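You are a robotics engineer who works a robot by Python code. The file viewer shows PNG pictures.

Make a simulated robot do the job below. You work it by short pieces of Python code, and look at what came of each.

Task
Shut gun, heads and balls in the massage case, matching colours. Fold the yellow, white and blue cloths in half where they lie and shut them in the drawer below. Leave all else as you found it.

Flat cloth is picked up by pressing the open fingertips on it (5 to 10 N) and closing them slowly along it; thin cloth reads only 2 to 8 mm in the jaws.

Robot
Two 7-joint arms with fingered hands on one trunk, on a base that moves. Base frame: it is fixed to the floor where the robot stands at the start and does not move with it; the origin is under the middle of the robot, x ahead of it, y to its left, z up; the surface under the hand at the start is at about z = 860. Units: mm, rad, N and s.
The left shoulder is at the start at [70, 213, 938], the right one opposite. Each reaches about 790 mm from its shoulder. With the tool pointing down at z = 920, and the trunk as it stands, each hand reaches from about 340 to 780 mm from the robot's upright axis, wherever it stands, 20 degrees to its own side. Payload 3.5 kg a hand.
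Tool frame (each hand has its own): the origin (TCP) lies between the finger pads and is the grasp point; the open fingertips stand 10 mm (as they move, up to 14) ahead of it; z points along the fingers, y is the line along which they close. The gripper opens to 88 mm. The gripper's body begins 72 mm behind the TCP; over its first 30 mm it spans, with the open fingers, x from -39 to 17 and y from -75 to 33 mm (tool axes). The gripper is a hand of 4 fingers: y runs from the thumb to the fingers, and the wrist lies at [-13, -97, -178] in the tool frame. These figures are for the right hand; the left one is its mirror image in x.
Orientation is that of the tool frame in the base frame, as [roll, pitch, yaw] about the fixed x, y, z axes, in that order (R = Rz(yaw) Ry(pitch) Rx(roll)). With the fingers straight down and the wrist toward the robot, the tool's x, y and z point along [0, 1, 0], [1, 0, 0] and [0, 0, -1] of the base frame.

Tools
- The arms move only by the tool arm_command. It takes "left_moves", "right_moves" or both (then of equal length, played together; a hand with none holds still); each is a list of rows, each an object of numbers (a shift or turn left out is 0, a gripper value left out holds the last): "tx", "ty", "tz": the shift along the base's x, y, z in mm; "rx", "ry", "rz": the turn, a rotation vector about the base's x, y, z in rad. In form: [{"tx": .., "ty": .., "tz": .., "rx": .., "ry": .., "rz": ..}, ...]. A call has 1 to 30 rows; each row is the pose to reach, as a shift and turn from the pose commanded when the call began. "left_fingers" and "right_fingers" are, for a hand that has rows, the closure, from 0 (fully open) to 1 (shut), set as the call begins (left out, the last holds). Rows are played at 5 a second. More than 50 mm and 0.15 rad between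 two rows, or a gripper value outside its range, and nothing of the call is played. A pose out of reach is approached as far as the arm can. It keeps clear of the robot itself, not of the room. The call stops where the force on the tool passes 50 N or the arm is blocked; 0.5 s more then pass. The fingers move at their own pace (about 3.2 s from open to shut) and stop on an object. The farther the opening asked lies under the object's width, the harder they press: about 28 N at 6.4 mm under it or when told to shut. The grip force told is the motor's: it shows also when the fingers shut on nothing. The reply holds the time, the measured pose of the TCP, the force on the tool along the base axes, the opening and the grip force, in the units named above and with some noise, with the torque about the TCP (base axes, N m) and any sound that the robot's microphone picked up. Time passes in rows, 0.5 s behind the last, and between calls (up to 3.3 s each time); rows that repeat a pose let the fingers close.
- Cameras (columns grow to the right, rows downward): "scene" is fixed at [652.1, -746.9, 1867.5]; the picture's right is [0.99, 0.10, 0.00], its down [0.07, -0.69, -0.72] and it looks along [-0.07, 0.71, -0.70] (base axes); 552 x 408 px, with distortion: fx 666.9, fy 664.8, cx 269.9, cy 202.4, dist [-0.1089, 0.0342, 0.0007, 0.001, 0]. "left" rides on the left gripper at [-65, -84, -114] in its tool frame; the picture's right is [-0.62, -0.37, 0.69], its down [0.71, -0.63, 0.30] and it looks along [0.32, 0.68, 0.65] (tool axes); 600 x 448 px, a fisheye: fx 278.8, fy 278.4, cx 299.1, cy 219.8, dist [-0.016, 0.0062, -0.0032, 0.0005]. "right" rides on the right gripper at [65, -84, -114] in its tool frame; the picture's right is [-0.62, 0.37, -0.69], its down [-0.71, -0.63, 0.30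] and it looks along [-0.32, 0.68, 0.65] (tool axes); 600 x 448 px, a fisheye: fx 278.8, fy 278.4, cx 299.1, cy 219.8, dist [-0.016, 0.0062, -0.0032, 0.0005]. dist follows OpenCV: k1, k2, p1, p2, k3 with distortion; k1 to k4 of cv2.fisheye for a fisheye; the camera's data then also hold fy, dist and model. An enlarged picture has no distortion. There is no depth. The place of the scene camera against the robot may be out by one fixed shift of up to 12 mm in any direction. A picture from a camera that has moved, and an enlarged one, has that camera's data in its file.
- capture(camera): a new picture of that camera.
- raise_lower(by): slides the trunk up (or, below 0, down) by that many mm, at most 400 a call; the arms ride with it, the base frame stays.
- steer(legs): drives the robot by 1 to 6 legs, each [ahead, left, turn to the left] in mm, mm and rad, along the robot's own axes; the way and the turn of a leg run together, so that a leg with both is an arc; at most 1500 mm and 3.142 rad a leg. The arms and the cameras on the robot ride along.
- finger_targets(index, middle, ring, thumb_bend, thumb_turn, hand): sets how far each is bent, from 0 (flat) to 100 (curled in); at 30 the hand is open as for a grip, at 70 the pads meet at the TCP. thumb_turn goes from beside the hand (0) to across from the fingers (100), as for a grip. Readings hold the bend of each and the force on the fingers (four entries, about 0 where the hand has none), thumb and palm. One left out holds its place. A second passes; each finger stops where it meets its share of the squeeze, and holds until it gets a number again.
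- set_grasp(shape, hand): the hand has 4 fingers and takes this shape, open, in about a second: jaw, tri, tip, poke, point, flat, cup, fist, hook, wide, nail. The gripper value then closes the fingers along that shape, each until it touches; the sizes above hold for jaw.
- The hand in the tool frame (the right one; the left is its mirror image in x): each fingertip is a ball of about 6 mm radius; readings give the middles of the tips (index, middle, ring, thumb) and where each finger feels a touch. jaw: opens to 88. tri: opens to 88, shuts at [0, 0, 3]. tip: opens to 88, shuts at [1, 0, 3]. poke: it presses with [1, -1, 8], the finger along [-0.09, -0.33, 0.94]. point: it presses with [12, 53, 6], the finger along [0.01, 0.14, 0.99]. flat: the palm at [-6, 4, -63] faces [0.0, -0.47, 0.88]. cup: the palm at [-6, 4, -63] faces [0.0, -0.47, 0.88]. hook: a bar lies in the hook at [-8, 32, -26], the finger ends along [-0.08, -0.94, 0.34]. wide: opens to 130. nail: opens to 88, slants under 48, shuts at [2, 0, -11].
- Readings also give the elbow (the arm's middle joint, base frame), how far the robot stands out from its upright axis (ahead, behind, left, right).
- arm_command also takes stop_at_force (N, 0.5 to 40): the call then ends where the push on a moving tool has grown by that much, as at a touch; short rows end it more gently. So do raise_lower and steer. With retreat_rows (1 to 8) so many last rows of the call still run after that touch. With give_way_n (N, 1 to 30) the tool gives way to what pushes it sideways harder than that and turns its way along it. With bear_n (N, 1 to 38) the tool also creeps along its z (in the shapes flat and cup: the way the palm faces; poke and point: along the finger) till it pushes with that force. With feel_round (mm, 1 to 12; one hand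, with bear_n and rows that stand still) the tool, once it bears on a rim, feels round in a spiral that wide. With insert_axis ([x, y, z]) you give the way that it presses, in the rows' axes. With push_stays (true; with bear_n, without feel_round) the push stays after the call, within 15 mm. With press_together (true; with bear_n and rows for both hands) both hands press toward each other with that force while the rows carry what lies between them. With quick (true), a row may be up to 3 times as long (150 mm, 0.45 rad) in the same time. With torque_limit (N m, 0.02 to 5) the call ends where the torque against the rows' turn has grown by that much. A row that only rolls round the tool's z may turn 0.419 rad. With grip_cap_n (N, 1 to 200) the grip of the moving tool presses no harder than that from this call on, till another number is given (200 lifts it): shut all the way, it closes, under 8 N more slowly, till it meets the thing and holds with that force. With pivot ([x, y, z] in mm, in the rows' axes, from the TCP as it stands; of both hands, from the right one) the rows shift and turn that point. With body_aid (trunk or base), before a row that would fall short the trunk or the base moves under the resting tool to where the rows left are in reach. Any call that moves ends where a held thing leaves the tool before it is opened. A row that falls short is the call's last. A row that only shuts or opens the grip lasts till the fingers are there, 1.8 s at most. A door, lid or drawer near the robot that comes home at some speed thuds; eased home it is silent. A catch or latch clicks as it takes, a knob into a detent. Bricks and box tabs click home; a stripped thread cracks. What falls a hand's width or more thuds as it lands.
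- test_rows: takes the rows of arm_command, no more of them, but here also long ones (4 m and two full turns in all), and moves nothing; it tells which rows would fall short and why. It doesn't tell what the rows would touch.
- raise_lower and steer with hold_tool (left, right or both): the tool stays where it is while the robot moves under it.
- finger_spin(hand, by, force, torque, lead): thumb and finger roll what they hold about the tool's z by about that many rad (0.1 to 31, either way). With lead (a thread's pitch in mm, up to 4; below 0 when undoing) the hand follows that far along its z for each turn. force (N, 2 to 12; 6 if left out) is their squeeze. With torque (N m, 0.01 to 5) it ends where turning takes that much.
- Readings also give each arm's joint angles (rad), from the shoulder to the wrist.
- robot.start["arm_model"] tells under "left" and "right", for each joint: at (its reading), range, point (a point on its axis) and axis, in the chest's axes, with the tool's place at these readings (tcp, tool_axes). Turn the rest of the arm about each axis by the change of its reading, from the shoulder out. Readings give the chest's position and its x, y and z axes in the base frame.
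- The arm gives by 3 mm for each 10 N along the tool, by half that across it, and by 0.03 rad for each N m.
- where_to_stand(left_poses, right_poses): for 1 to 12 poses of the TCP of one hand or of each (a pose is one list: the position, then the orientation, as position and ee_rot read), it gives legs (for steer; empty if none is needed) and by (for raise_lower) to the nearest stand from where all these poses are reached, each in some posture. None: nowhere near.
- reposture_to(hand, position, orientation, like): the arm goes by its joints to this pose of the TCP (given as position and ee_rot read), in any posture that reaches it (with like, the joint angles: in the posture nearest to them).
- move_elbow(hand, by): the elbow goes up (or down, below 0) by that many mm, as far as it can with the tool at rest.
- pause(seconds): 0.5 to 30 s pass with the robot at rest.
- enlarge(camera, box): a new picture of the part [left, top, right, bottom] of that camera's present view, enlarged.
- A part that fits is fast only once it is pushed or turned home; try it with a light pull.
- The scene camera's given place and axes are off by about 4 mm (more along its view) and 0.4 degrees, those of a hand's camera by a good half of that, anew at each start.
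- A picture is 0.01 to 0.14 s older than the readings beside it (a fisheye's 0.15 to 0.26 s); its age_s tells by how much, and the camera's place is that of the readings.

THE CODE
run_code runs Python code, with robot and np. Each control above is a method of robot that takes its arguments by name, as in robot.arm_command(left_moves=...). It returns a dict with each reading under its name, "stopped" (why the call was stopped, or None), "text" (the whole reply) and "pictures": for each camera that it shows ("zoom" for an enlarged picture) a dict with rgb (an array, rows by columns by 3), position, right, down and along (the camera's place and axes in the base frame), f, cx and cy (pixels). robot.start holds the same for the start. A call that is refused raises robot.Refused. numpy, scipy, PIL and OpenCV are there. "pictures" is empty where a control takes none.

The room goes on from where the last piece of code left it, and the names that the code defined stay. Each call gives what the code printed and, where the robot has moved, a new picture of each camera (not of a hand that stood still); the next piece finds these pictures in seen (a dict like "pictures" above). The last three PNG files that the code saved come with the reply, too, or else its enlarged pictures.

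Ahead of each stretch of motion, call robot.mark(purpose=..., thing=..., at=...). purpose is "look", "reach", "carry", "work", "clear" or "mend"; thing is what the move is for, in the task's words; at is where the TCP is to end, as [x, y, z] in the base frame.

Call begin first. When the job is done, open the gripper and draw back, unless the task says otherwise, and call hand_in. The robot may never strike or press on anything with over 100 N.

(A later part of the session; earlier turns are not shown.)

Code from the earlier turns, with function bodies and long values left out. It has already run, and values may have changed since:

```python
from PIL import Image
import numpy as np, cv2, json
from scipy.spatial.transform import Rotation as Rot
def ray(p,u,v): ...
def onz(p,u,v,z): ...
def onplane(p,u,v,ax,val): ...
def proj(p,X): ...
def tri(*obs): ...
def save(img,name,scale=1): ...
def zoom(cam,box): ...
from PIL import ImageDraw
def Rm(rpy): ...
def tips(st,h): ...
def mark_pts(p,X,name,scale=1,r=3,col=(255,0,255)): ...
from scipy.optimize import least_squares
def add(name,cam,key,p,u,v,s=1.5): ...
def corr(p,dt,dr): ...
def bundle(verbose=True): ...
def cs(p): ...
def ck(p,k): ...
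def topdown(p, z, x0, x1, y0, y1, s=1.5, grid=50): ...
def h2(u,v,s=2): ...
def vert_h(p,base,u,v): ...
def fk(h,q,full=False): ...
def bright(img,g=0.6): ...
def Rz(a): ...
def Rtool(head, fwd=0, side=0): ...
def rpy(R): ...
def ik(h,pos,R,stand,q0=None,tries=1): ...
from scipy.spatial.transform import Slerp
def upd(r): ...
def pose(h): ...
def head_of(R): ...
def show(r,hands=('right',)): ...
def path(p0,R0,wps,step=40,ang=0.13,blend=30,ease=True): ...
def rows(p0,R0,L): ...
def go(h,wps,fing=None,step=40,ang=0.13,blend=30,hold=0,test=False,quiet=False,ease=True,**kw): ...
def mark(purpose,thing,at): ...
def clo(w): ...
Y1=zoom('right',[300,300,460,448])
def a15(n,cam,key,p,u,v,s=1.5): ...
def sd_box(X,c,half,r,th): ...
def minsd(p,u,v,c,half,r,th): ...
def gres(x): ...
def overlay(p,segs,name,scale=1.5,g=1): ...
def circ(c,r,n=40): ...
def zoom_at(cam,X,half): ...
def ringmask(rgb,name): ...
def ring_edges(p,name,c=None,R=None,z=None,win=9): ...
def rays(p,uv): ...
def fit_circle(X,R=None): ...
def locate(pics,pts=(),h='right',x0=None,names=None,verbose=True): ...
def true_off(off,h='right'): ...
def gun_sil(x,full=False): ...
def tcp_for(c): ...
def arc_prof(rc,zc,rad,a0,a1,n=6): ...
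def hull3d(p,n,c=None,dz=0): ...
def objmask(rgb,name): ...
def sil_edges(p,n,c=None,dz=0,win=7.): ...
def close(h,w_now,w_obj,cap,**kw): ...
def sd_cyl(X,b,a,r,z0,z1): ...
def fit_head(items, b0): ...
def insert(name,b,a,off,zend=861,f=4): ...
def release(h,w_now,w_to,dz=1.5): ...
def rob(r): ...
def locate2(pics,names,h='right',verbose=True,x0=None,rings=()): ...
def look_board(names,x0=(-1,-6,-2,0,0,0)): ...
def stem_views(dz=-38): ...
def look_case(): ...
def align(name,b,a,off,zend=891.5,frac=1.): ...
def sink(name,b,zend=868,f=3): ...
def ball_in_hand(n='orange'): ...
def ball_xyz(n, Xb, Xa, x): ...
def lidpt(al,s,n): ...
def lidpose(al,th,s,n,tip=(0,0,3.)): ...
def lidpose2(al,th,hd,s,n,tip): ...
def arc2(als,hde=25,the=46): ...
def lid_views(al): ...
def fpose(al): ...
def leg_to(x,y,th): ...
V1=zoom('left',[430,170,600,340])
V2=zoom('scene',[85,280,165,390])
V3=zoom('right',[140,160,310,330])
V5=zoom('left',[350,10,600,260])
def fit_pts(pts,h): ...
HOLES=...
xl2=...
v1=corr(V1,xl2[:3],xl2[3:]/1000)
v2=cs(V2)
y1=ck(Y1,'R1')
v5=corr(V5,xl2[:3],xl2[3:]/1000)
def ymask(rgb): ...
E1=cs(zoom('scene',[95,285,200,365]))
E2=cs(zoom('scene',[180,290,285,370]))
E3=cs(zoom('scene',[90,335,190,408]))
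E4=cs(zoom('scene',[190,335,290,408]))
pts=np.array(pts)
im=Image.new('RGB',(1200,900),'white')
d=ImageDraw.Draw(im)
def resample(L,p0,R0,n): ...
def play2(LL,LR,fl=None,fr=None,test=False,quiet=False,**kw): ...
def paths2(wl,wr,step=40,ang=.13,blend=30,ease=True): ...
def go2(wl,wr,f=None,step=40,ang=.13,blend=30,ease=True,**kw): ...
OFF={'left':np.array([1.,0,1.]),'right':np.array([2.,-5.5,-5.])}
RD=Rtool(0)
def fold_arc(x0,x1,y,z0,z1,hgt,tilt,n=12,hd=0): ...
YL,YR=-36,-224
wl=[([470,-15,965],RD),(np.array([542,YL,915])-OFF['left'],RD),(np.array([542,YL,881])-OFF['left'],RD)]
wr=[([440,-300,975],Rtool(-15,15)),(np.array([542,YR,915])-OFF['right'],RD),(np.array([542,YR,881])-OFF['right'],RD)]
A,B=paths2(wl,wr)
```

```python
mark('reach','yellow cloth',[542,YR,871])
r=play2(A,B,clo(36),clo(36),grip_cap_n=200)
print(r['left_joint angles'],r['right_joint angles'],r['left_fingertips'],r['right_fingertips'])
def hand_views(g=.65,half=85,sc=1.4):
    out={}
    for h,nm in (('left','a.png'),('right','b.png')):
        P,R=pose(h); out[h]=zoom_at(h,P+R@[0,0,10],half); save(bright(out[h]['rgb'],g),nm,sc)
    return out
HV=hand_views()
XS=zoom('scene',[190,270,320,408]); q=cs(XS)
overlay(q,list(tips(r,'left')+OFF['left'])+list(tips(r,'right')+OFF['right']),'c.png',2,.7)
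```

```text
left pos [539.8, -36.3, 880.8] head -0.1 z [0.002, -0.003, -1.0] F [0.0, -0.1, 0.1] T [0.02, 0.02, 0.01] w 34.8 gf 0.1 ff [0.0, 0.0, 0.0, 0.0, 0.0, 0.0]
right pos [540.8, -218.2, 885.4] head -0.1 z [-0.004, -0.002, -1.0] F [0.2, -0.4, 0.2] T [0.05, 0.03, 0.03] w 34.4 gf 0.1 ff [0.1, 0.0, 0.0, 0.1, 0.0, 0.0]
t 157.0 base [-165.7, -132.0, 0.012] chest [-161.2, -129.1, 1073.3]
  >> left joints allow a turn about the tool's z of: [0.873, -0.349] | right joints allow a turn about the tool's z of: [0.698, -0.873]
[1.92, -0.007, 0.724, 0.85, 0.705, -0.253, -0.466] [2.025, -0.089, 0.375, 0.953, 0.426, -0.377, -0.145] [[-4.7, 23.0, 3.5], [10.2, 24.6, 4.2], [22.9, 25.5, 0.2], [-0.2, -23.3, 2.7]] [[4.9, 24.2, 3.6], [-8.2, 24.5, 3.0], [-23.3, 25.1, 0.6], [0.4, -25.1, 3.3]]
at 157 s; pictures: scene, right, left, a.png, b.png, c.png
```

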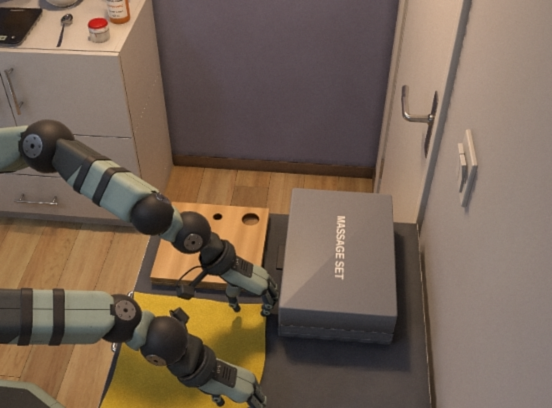

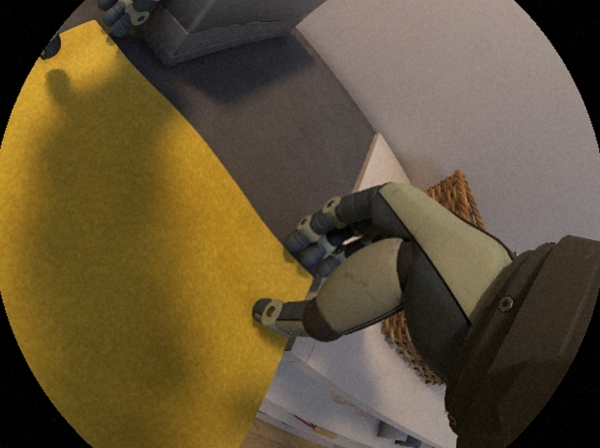

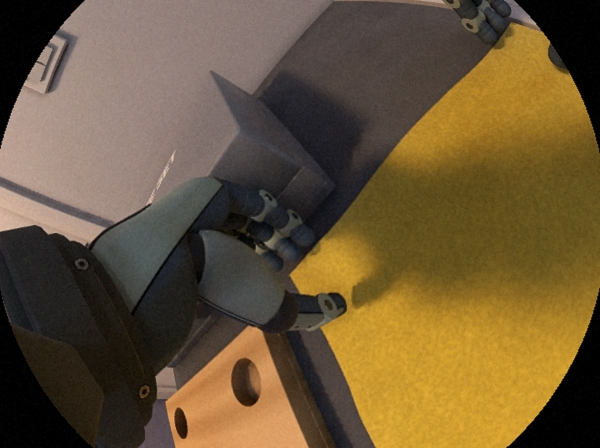

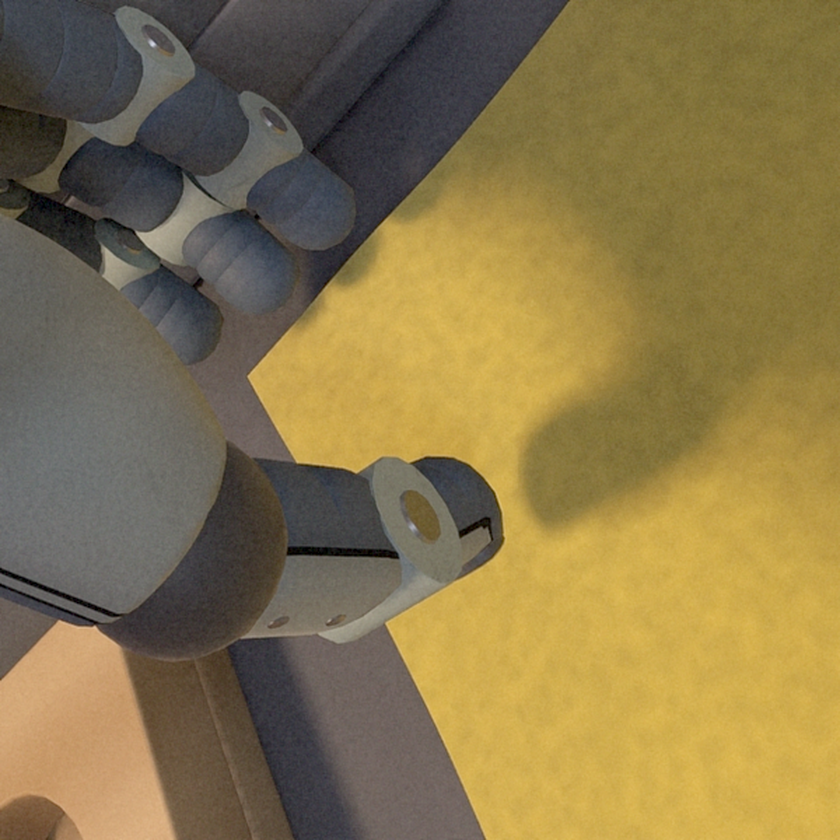

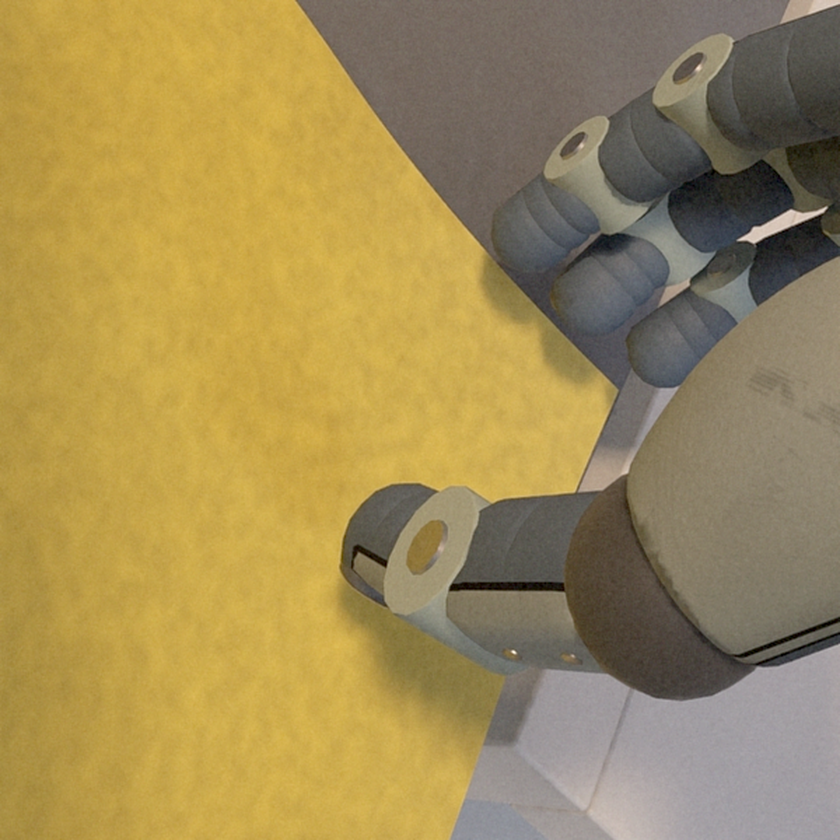

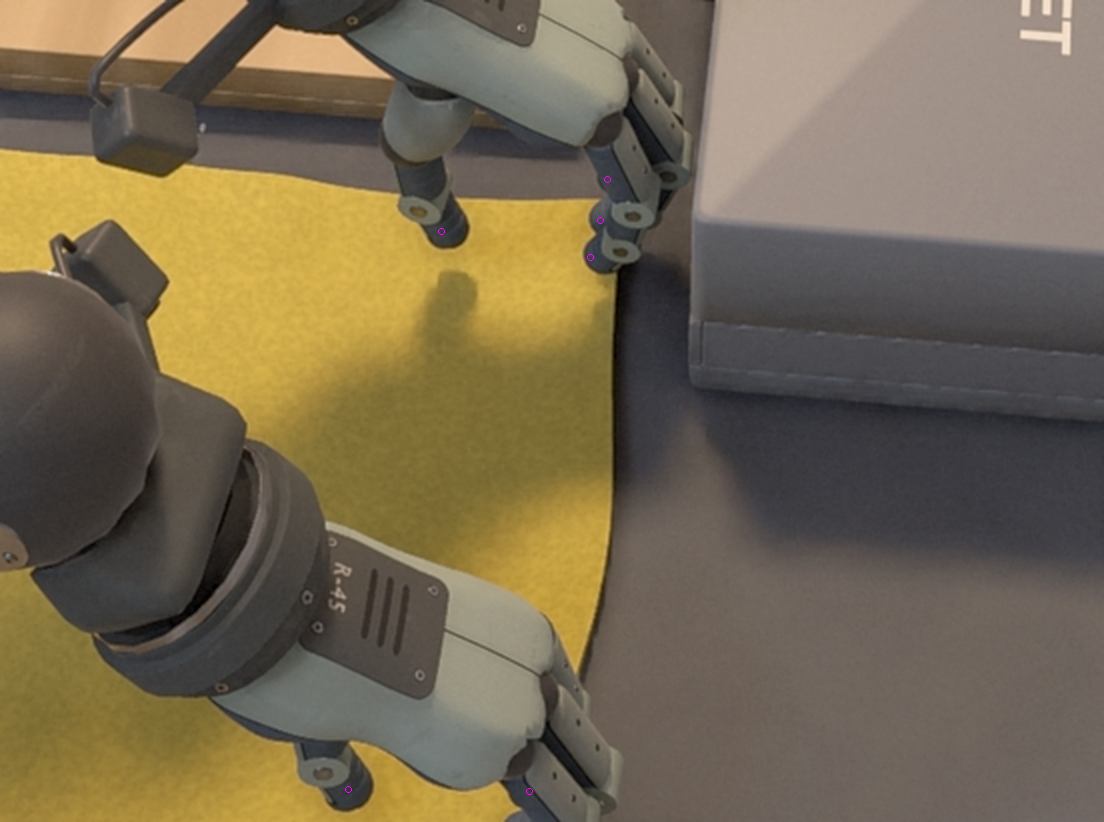

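```python
mark('work','yellow cloth',[542,YR,871])
r=upd(robot.arm_command(left_moves=[{'tx':-.5,'tz':-4},{'tx':-1,'tz':-7}]+[{'tx':-1,'tz':-7}]*4,right_moves=[{'tx':-.5,'tz':-2},{'tx':-1,'tz':-4}]+[{'tx':-1,'tz':-4}]*4,bear_n=6)); show(r,('left','right'))
print(r['left_touch'] if 'left_touch' in r else None, r.get('right_touch'))
HV=hand_views()
```

```text
left pos [539.3, -36.6, 867.5] head -0.1 z [0.007, -0.004, -1.0] F [0.2, 0.3, 5.7] T [0.06, 0.01, 0.02] w 34.8 gf 0.1 ff [0.1, 0.0, 0.0, 0.0, 0.0, 0.0]
right pos [539.7, -218.2, 873.9] head -0.1 z [0.004, -0.0, -1.0] F [0.5, 0.2, 5.5] T [0.03, -0.06, 0.03] w 35.2 gf 0.1 ff [0.0, 0.0, 0.0, 0.0, 0.1, 0.1]
t 158.7 base [-165.7, -132.0, 0.012] chest [-162.6, -129.2, 1073.4]
  >> left joints allow a turn about the tool's z of: [0.873, -0.349] | right joints allow a turn about the tool's z of: [0.698, -0.873]
None None
at 159 s; pictures: scene, right, left, a.png, b.png
```

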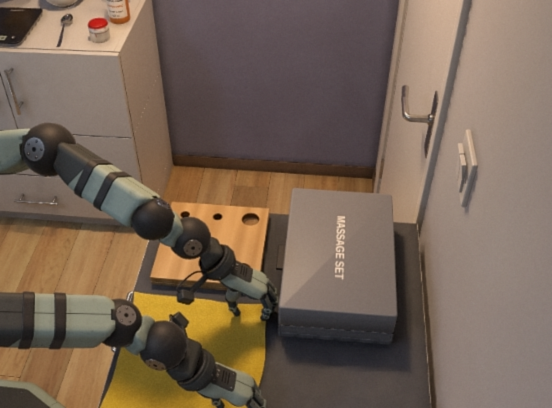

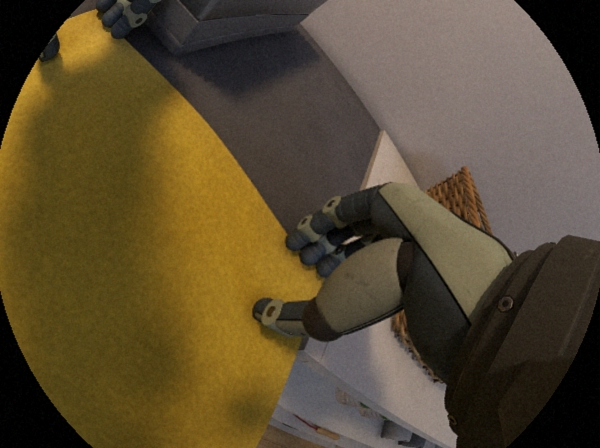

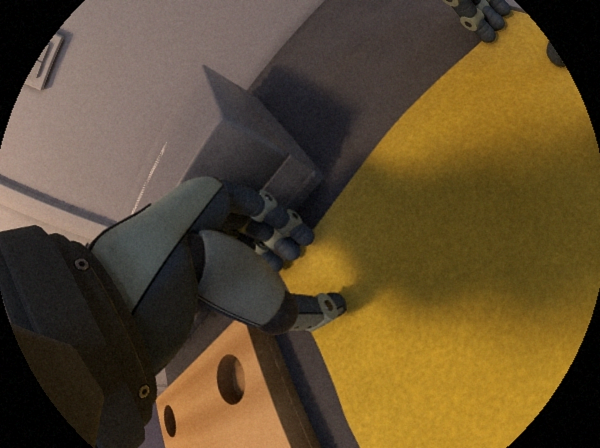

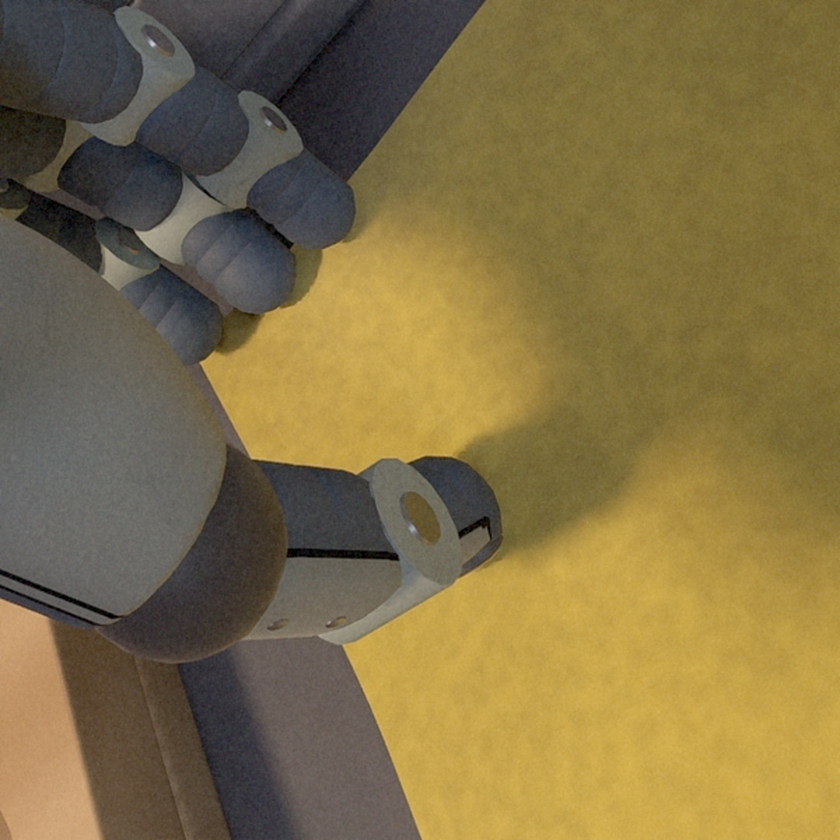

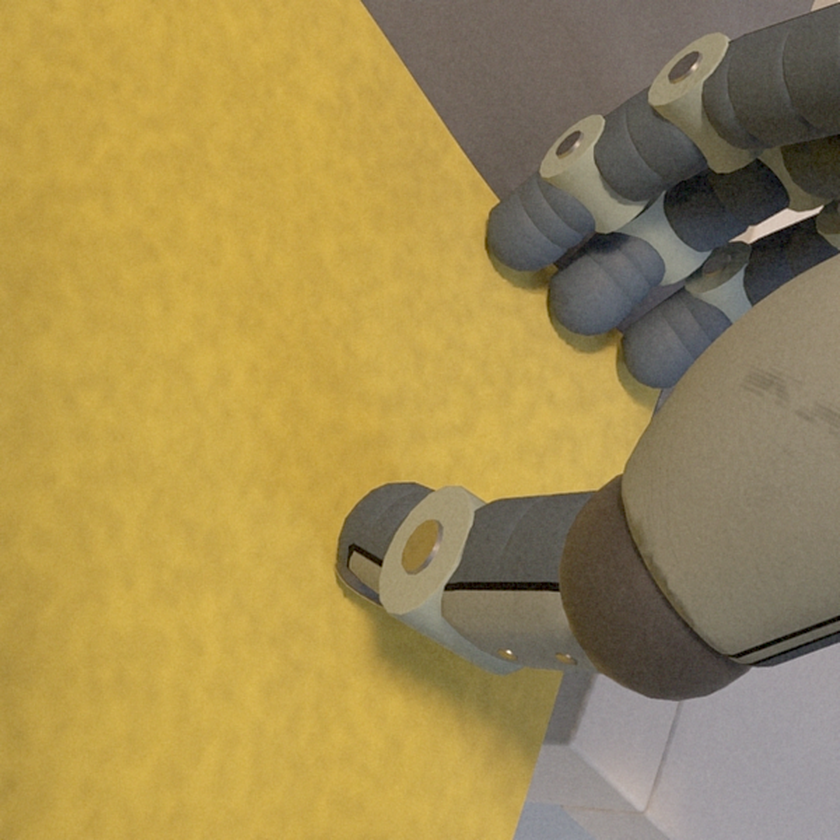

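```python
r=upd(robot.arm_command(left_moves=[{'tx':0}]*8,right_moves=[{'tx':0}]*8,left_fingers=1.0,right_fingers=1.0,bear_n=6)); show(r,('left','right'))
print(r['left_fingertips'],r['right_fingertips'])
HV=hand_views()
XS=zoom('scene',[190,270,320,408]); save(bright(XS['rgb'],.7),'c.png',2)
```

```text
left pos [539.0, -37.3, 867.3] head -0.2 z [0.006, -0.004, -1.0] F [-0.2, -1.4, 6.3] T [0.09, 0.07, 0.02] w 0.0 gf 28.5 ff [0.0, 0.0, 0.0, 0.0, 0.0, 0.0]
right pos [539.6, -219.0, 873.8] head -0.1 z [0.004, -0.0, -1.0] F [-0.2, -0.4, 6.7] T [0.07, -0.01, 0.01] w 2.0 gf 27.8 ff [0.0, 0.0, 0.0, 0.0, 0.0, 0.1]
t 162.6 base [-165.6, -132.0, 0.012] chest [-163.1, -129.4, 1073.3]
  >> left joints allow a turn about the tool's z of: [0.873, -0.349] | right joints allow a turn about the tool's z of: [0.698, -0.873]
[[-5.7, -1.0, 1.6], [10.4, -1.1, 3.3], [23.3, -1.0, -0.6], [-0.3, -13.5, 2.7]] [[4.9, 8.2, 4.0], [-9.5, 6.8, 1.9], [-23.5, 3.3, 0.2], [1.8, -2.5, 1.6]]
at 163 s; pictures: scene, right, left, a.png, b.png, c.png
```

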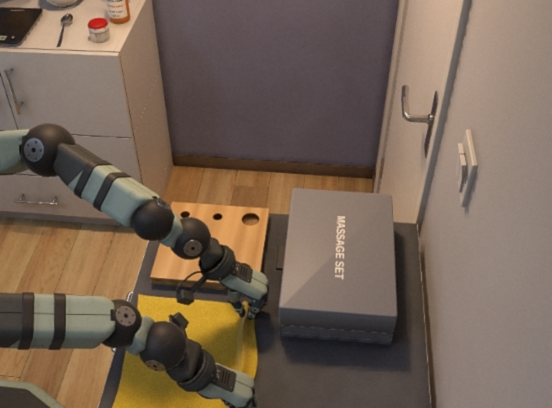

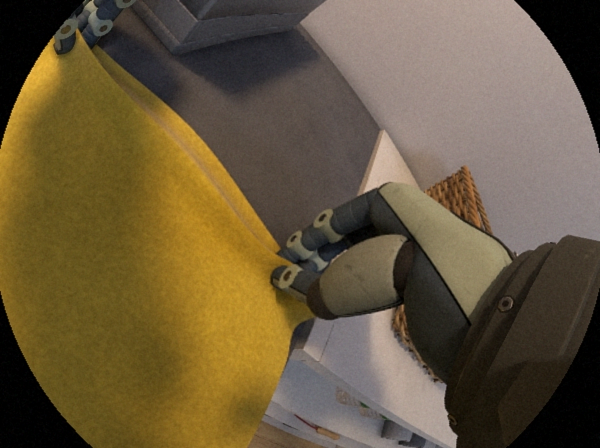

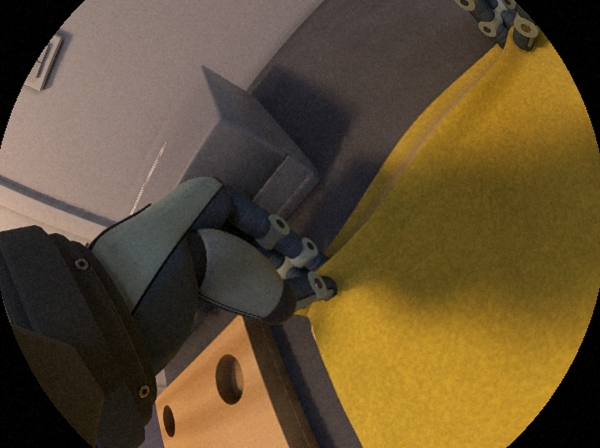

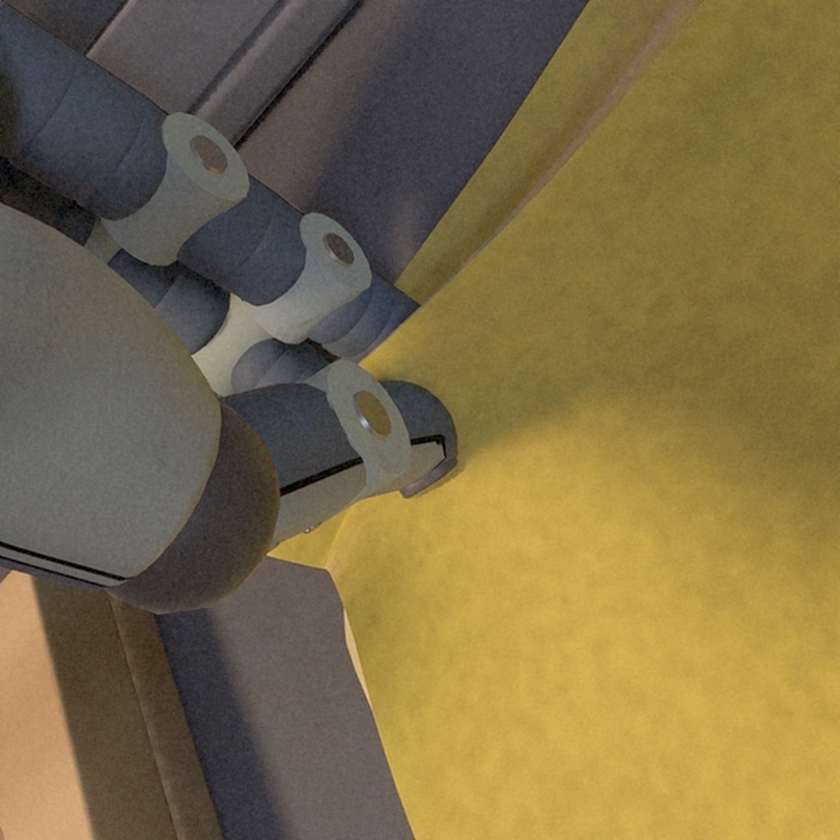

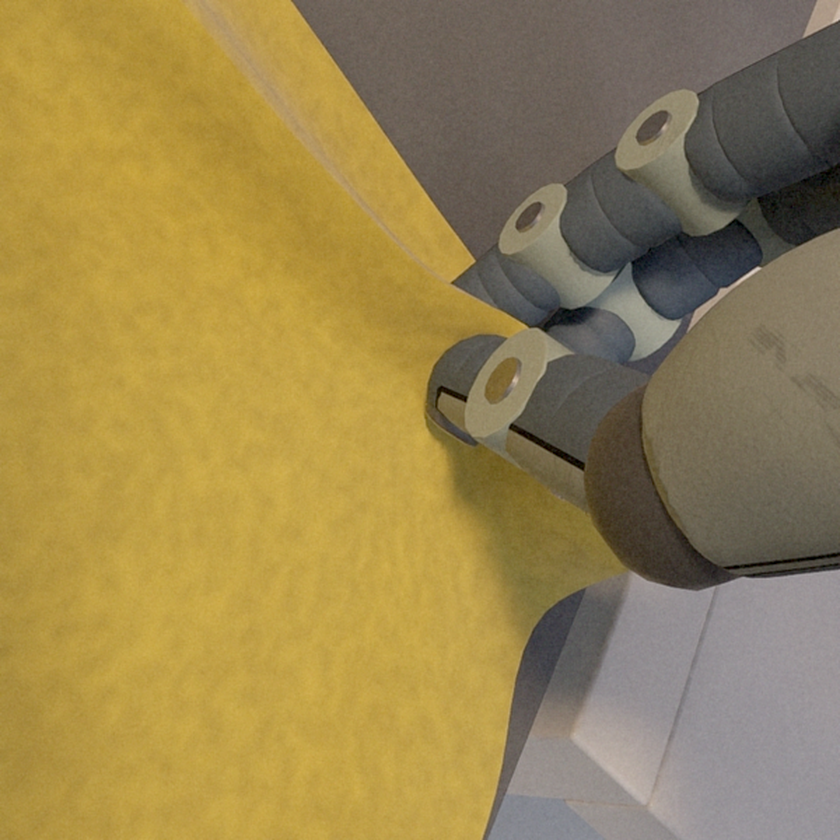

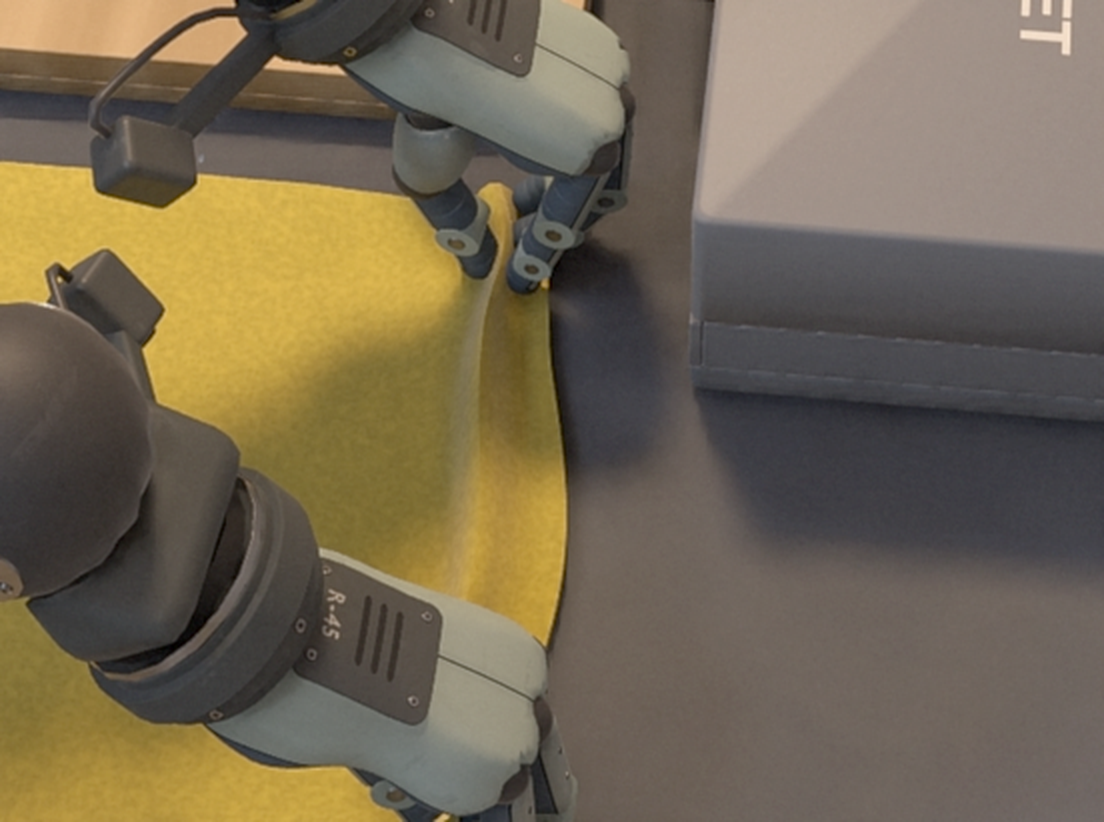

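```python
XS=zoom('scene',[85,280,200,408]); q=cs(XS); topdown(q,861.5,290,450,-280,40,3,20).save('c.png')
(pl,_),(pr,_)=pose('left'),pose('right')
AL=fold_arc(pl[0],378,-36.5,869,886,58,35); AR=fold_arc(pr[0],384,-219,875.5,892.5,58,35)
mark('work','yellow cloth',AR[-1][0])
r=play2(AL[:7],AR[:7]); print(r['left_fingertips'],r['right_fingertips'])
XS=zoom('scene',[100,230,300,408]); save(bright(XS['rgb'],.7),'b.png',2)
```

```text
left pos [437.5, -35.6, 930.2] head 0.3 z [0.365, 0.002, -0.931] F [-0.2, -0.8, 0.2] T [0.04, 0.02, 0.06] w 0.0 gf 28.1 ff [0.0, 0.0, 0.0, 0.1, 0.0, 0.1]
right pos [441.6, -218.2, 937.6] head 0.1 z [0.365, -0.001, -0.931] F [0.6, 1.0, 0.2] T [-0.06, 0.08, -0.08] w 1.6 gf 27.7 ff [0.0, 0.0, 0.1, 0.1, 0.0, 0.0]
t 165.3 base [-165.7, -132.0, 0.012] chest [-161.5, -129.0, 1072.4]
  >> left joints allow a turn about the tool's z of: [4.014, -1.047] | right joints allow a turn about the tool's z of: [1.222, -4.363]
[[-6.4, -0.2, 3.4], [9.3, -1.0, 4.4], [23.3, -1.0, -0.6], [-2.4, -12.1, 1.7]] [[4.9, 8.2, 4.0], [-9.5, 6.8, 1.9], [-23.6, 1.8, 0.2], [1.8, -2.5, 1.6]]
at 166 s; pictures: scene, right, left, c.png, b.png
```

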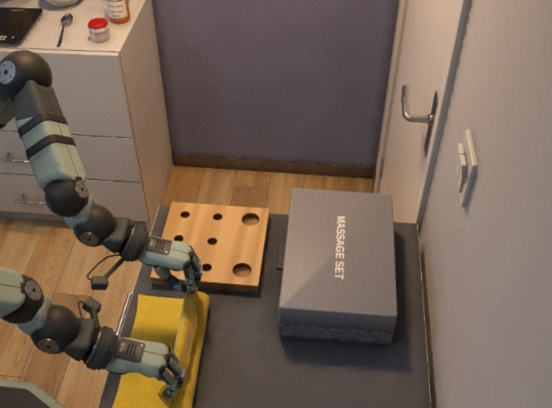

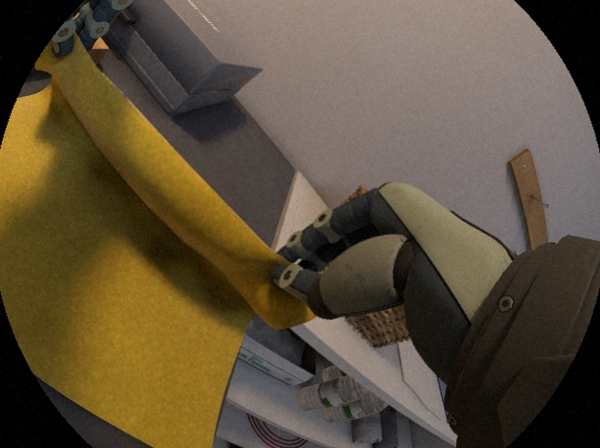

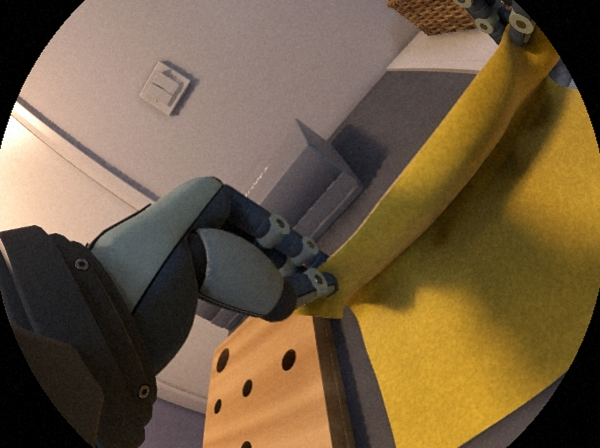

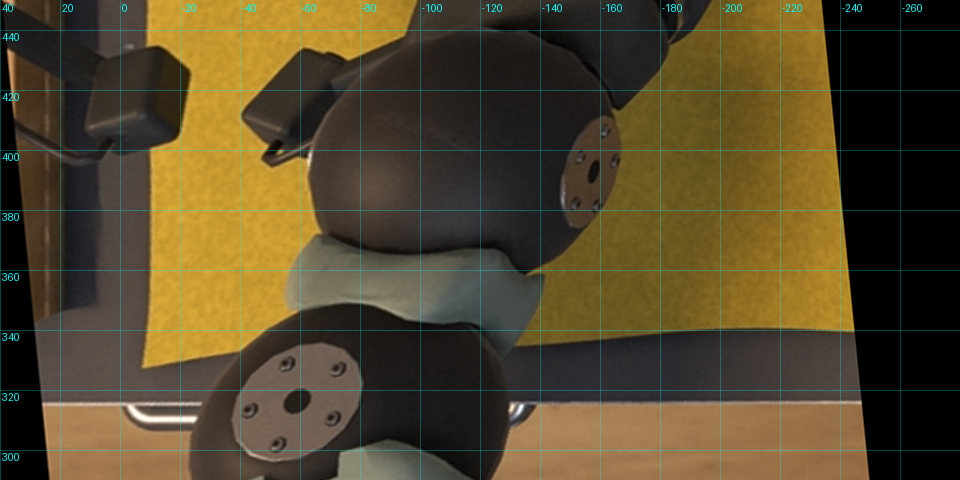

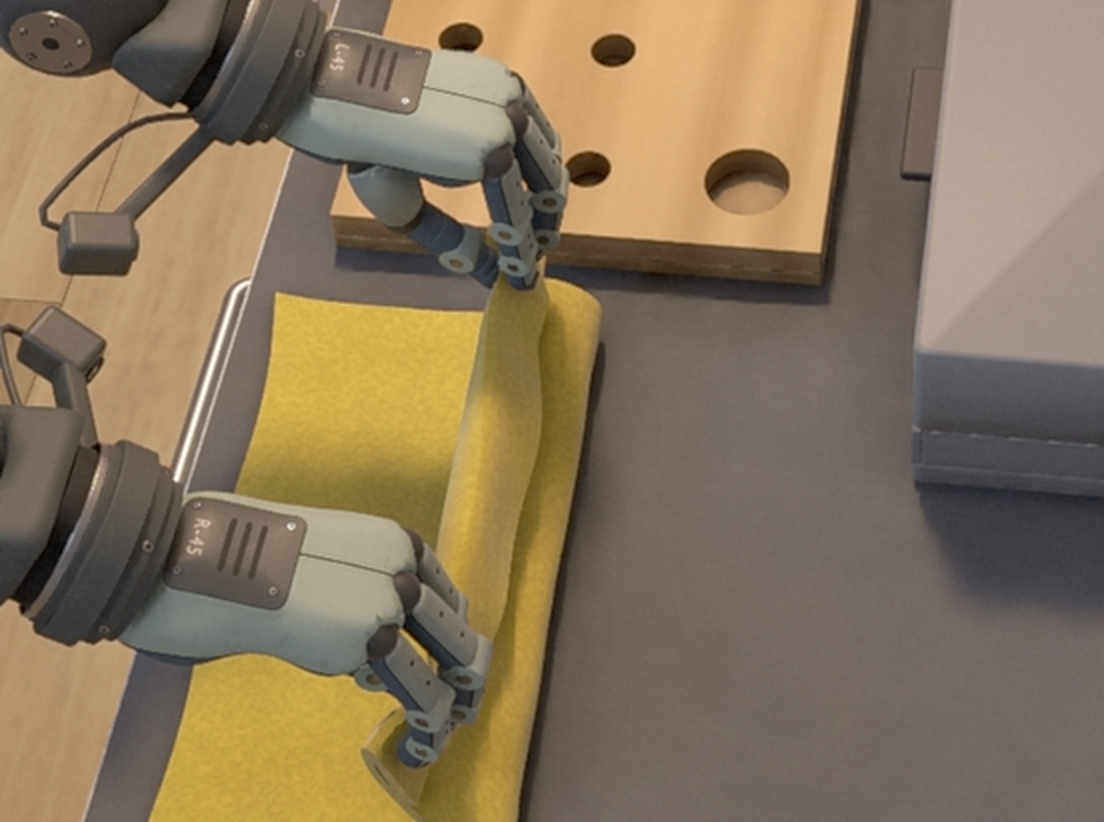

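```python
def tail(A,x1,z1,y):
    p0=A[6][0]; out=[]
    for t,R in zip((.3,.58,.8,.94,1.),[a[1] for a in A[7:]]):
        out.append((np.array([p0[0]+(x1-p0[0])*t,y,p0[2]+(z1-p0[2])*t**1.7]),R))
    return out
r=play2(tail(AL,379.5,891,-37),tail(AR,383,898,-219))
XS=zoom('scene',[90,260,240,408]); save(bright(XS['rgb'],.7),'c.png',2)
HV=hand_views(half=130,sc=1.4)
```

```text
left pos [379.9, -37.0, 891.2] head -0.5 z [0.572, 0.004, -0.82] F [-0.2, -0.7, 0.2] T [0.02, 0.02, 0.04] w 0.0 gf 28.2 ff [0.1, 0.0, 0.0, 0.1, 0.0, 0.1]
right pos [383.0, -219.7, 898.2] head 0.0 z [0.573, 0.002, -0.819] F [0.9, 1.7, 0.2] T [-0.09, 0.08, -0.15] w 1.6 gf 28.3 ff [0.1, 0.0, 0.0, 0.0, 0.1, 0.0]
t 167.7 base [-165.7, -132.0, 0.012] chest [-162.3, -129.3, 1072.5]
  >> left joints allow a turn about the tool's z of: [0.0, -0.175] | right joints allow a turn about the tool's z of: [0.349, 0.0]
at 168 s; pictures: scene, right, left, c.png, a.png, b.png
```

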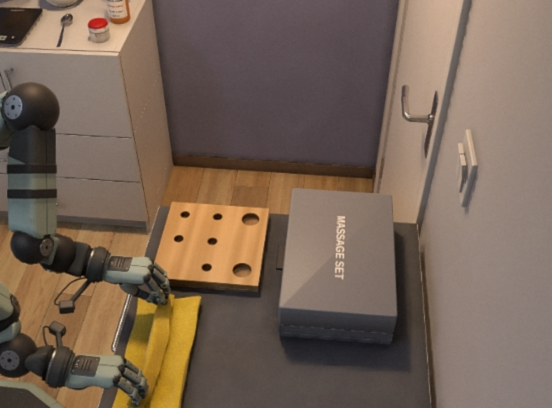

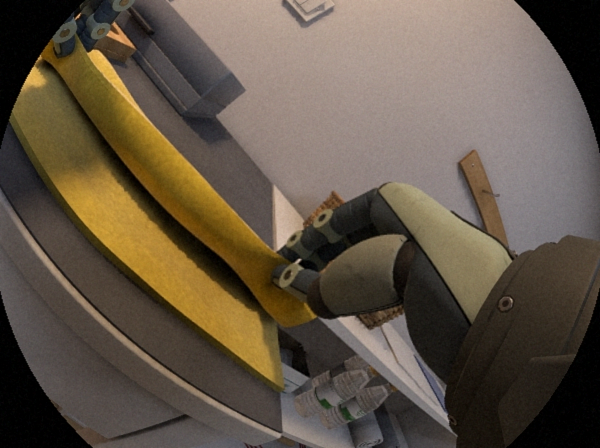

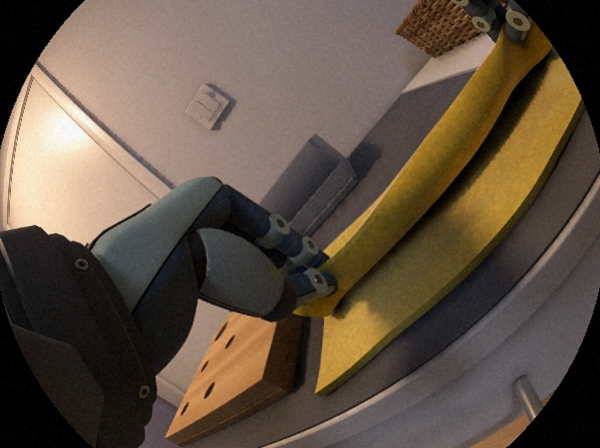

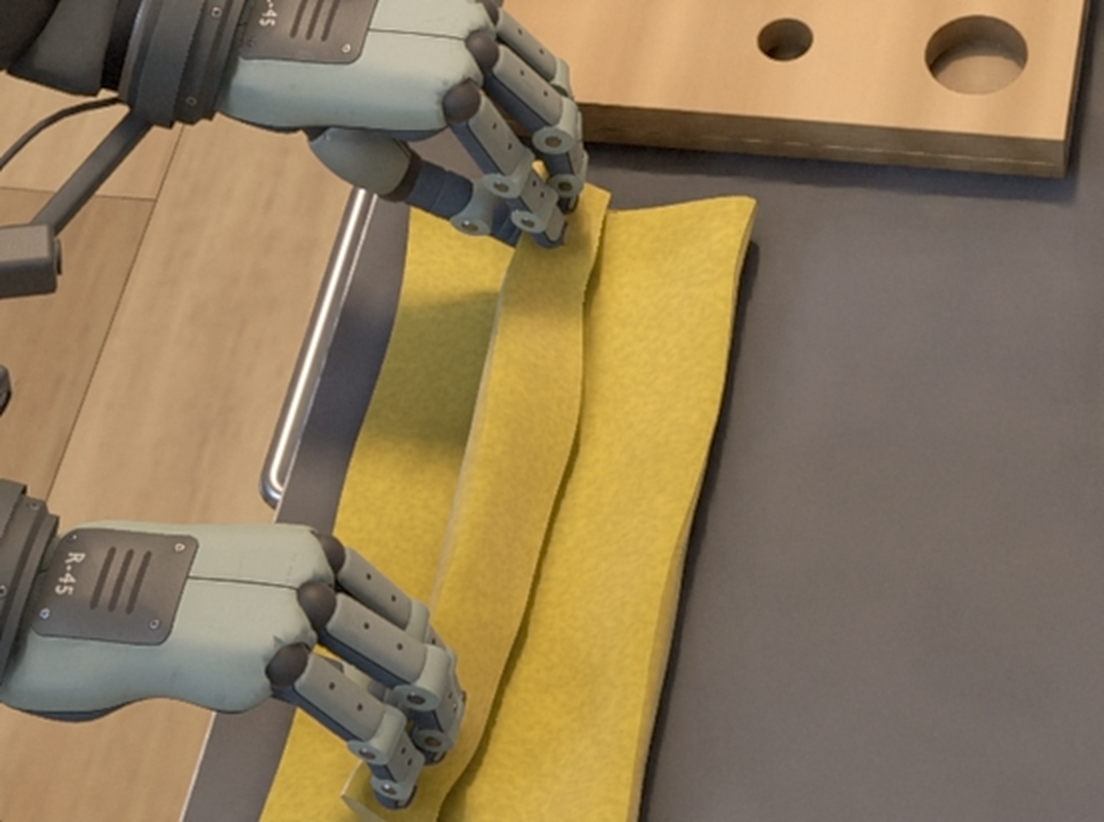

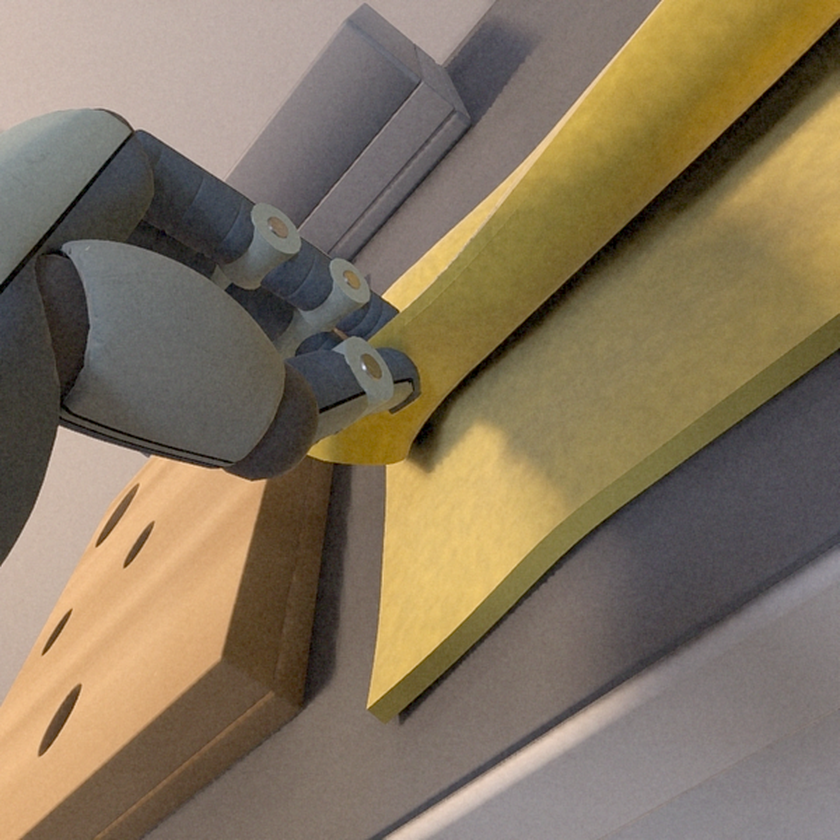

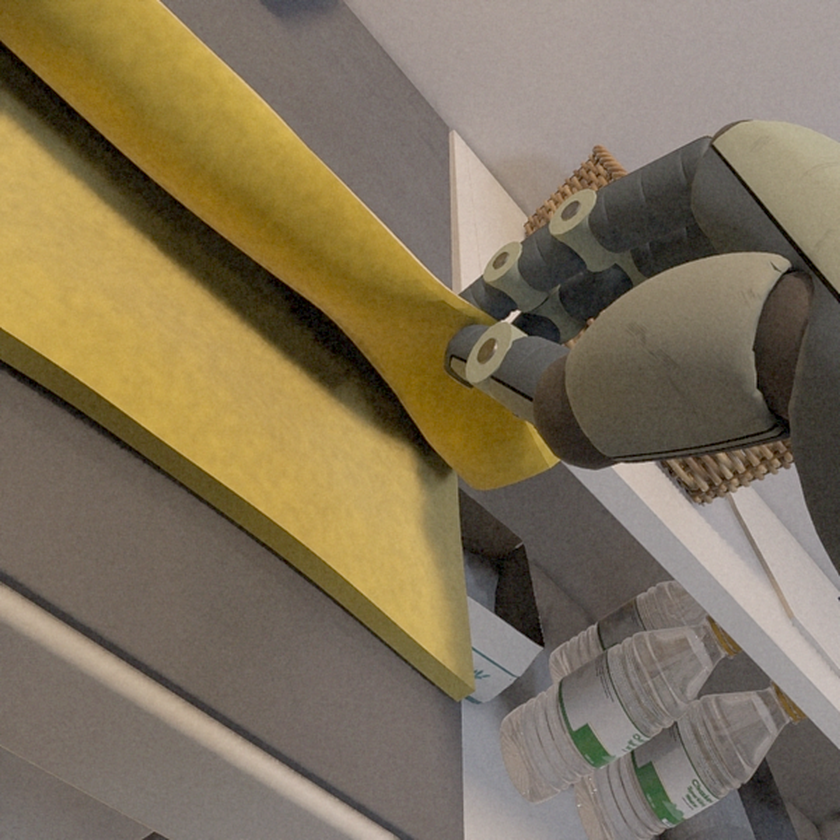

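```python
mark('clear','yellow cloth',pose('right')[0]+[0,0,6])
n=9
r=upd(robot.arm_command(left_moves=[{'tz':6*(i+1)/n} for i in range(n)],right_moves=[{'tz':6*(i+1)/n} for i in range(n)],left_fingers=clo(70),right_fingers=clo(70))); show(r,('left','right'))
XS=zoom('scene',[90,260,240,408]); save(bright(XS['rgb'],.7),'c.png',2)
HV=hand_views(half=130,sc=1.4)
```

```text
left pos [380.2, -37.6, 897.1] head -0.5 z [0.572, 0.004, -0.82] F [-0.5, -0.4, -0.3] T [0.01, -0.06, 0.04] w 68.8 gf 0.0 ff [0.0, 0.1, 0.0, 0.0, 0.1, 0.0]
right pos [382.8, -219.8, 904.0] head 0.0 z [0.573, 0.002, -0.819] F [0.7, 1.4, 0.0] T [-0.08, 0.03, -0.16] w 70.4 gf 0.0 ff [0.1, 0.1, 0.0, 0.0, 0.1, 0.0]
t 170.4 base [-165.7, -132.0, 0.012] chest [-162.3, -129.4, 1072.5]
  >> left joints allow a turn about the tool's z of: [0.0, -0.175] | right joints allow a turn about the tool's z of: [0.349, 0.0]
at 170 s; pictures: scene, right, left, c.png, a.png, b.png
```

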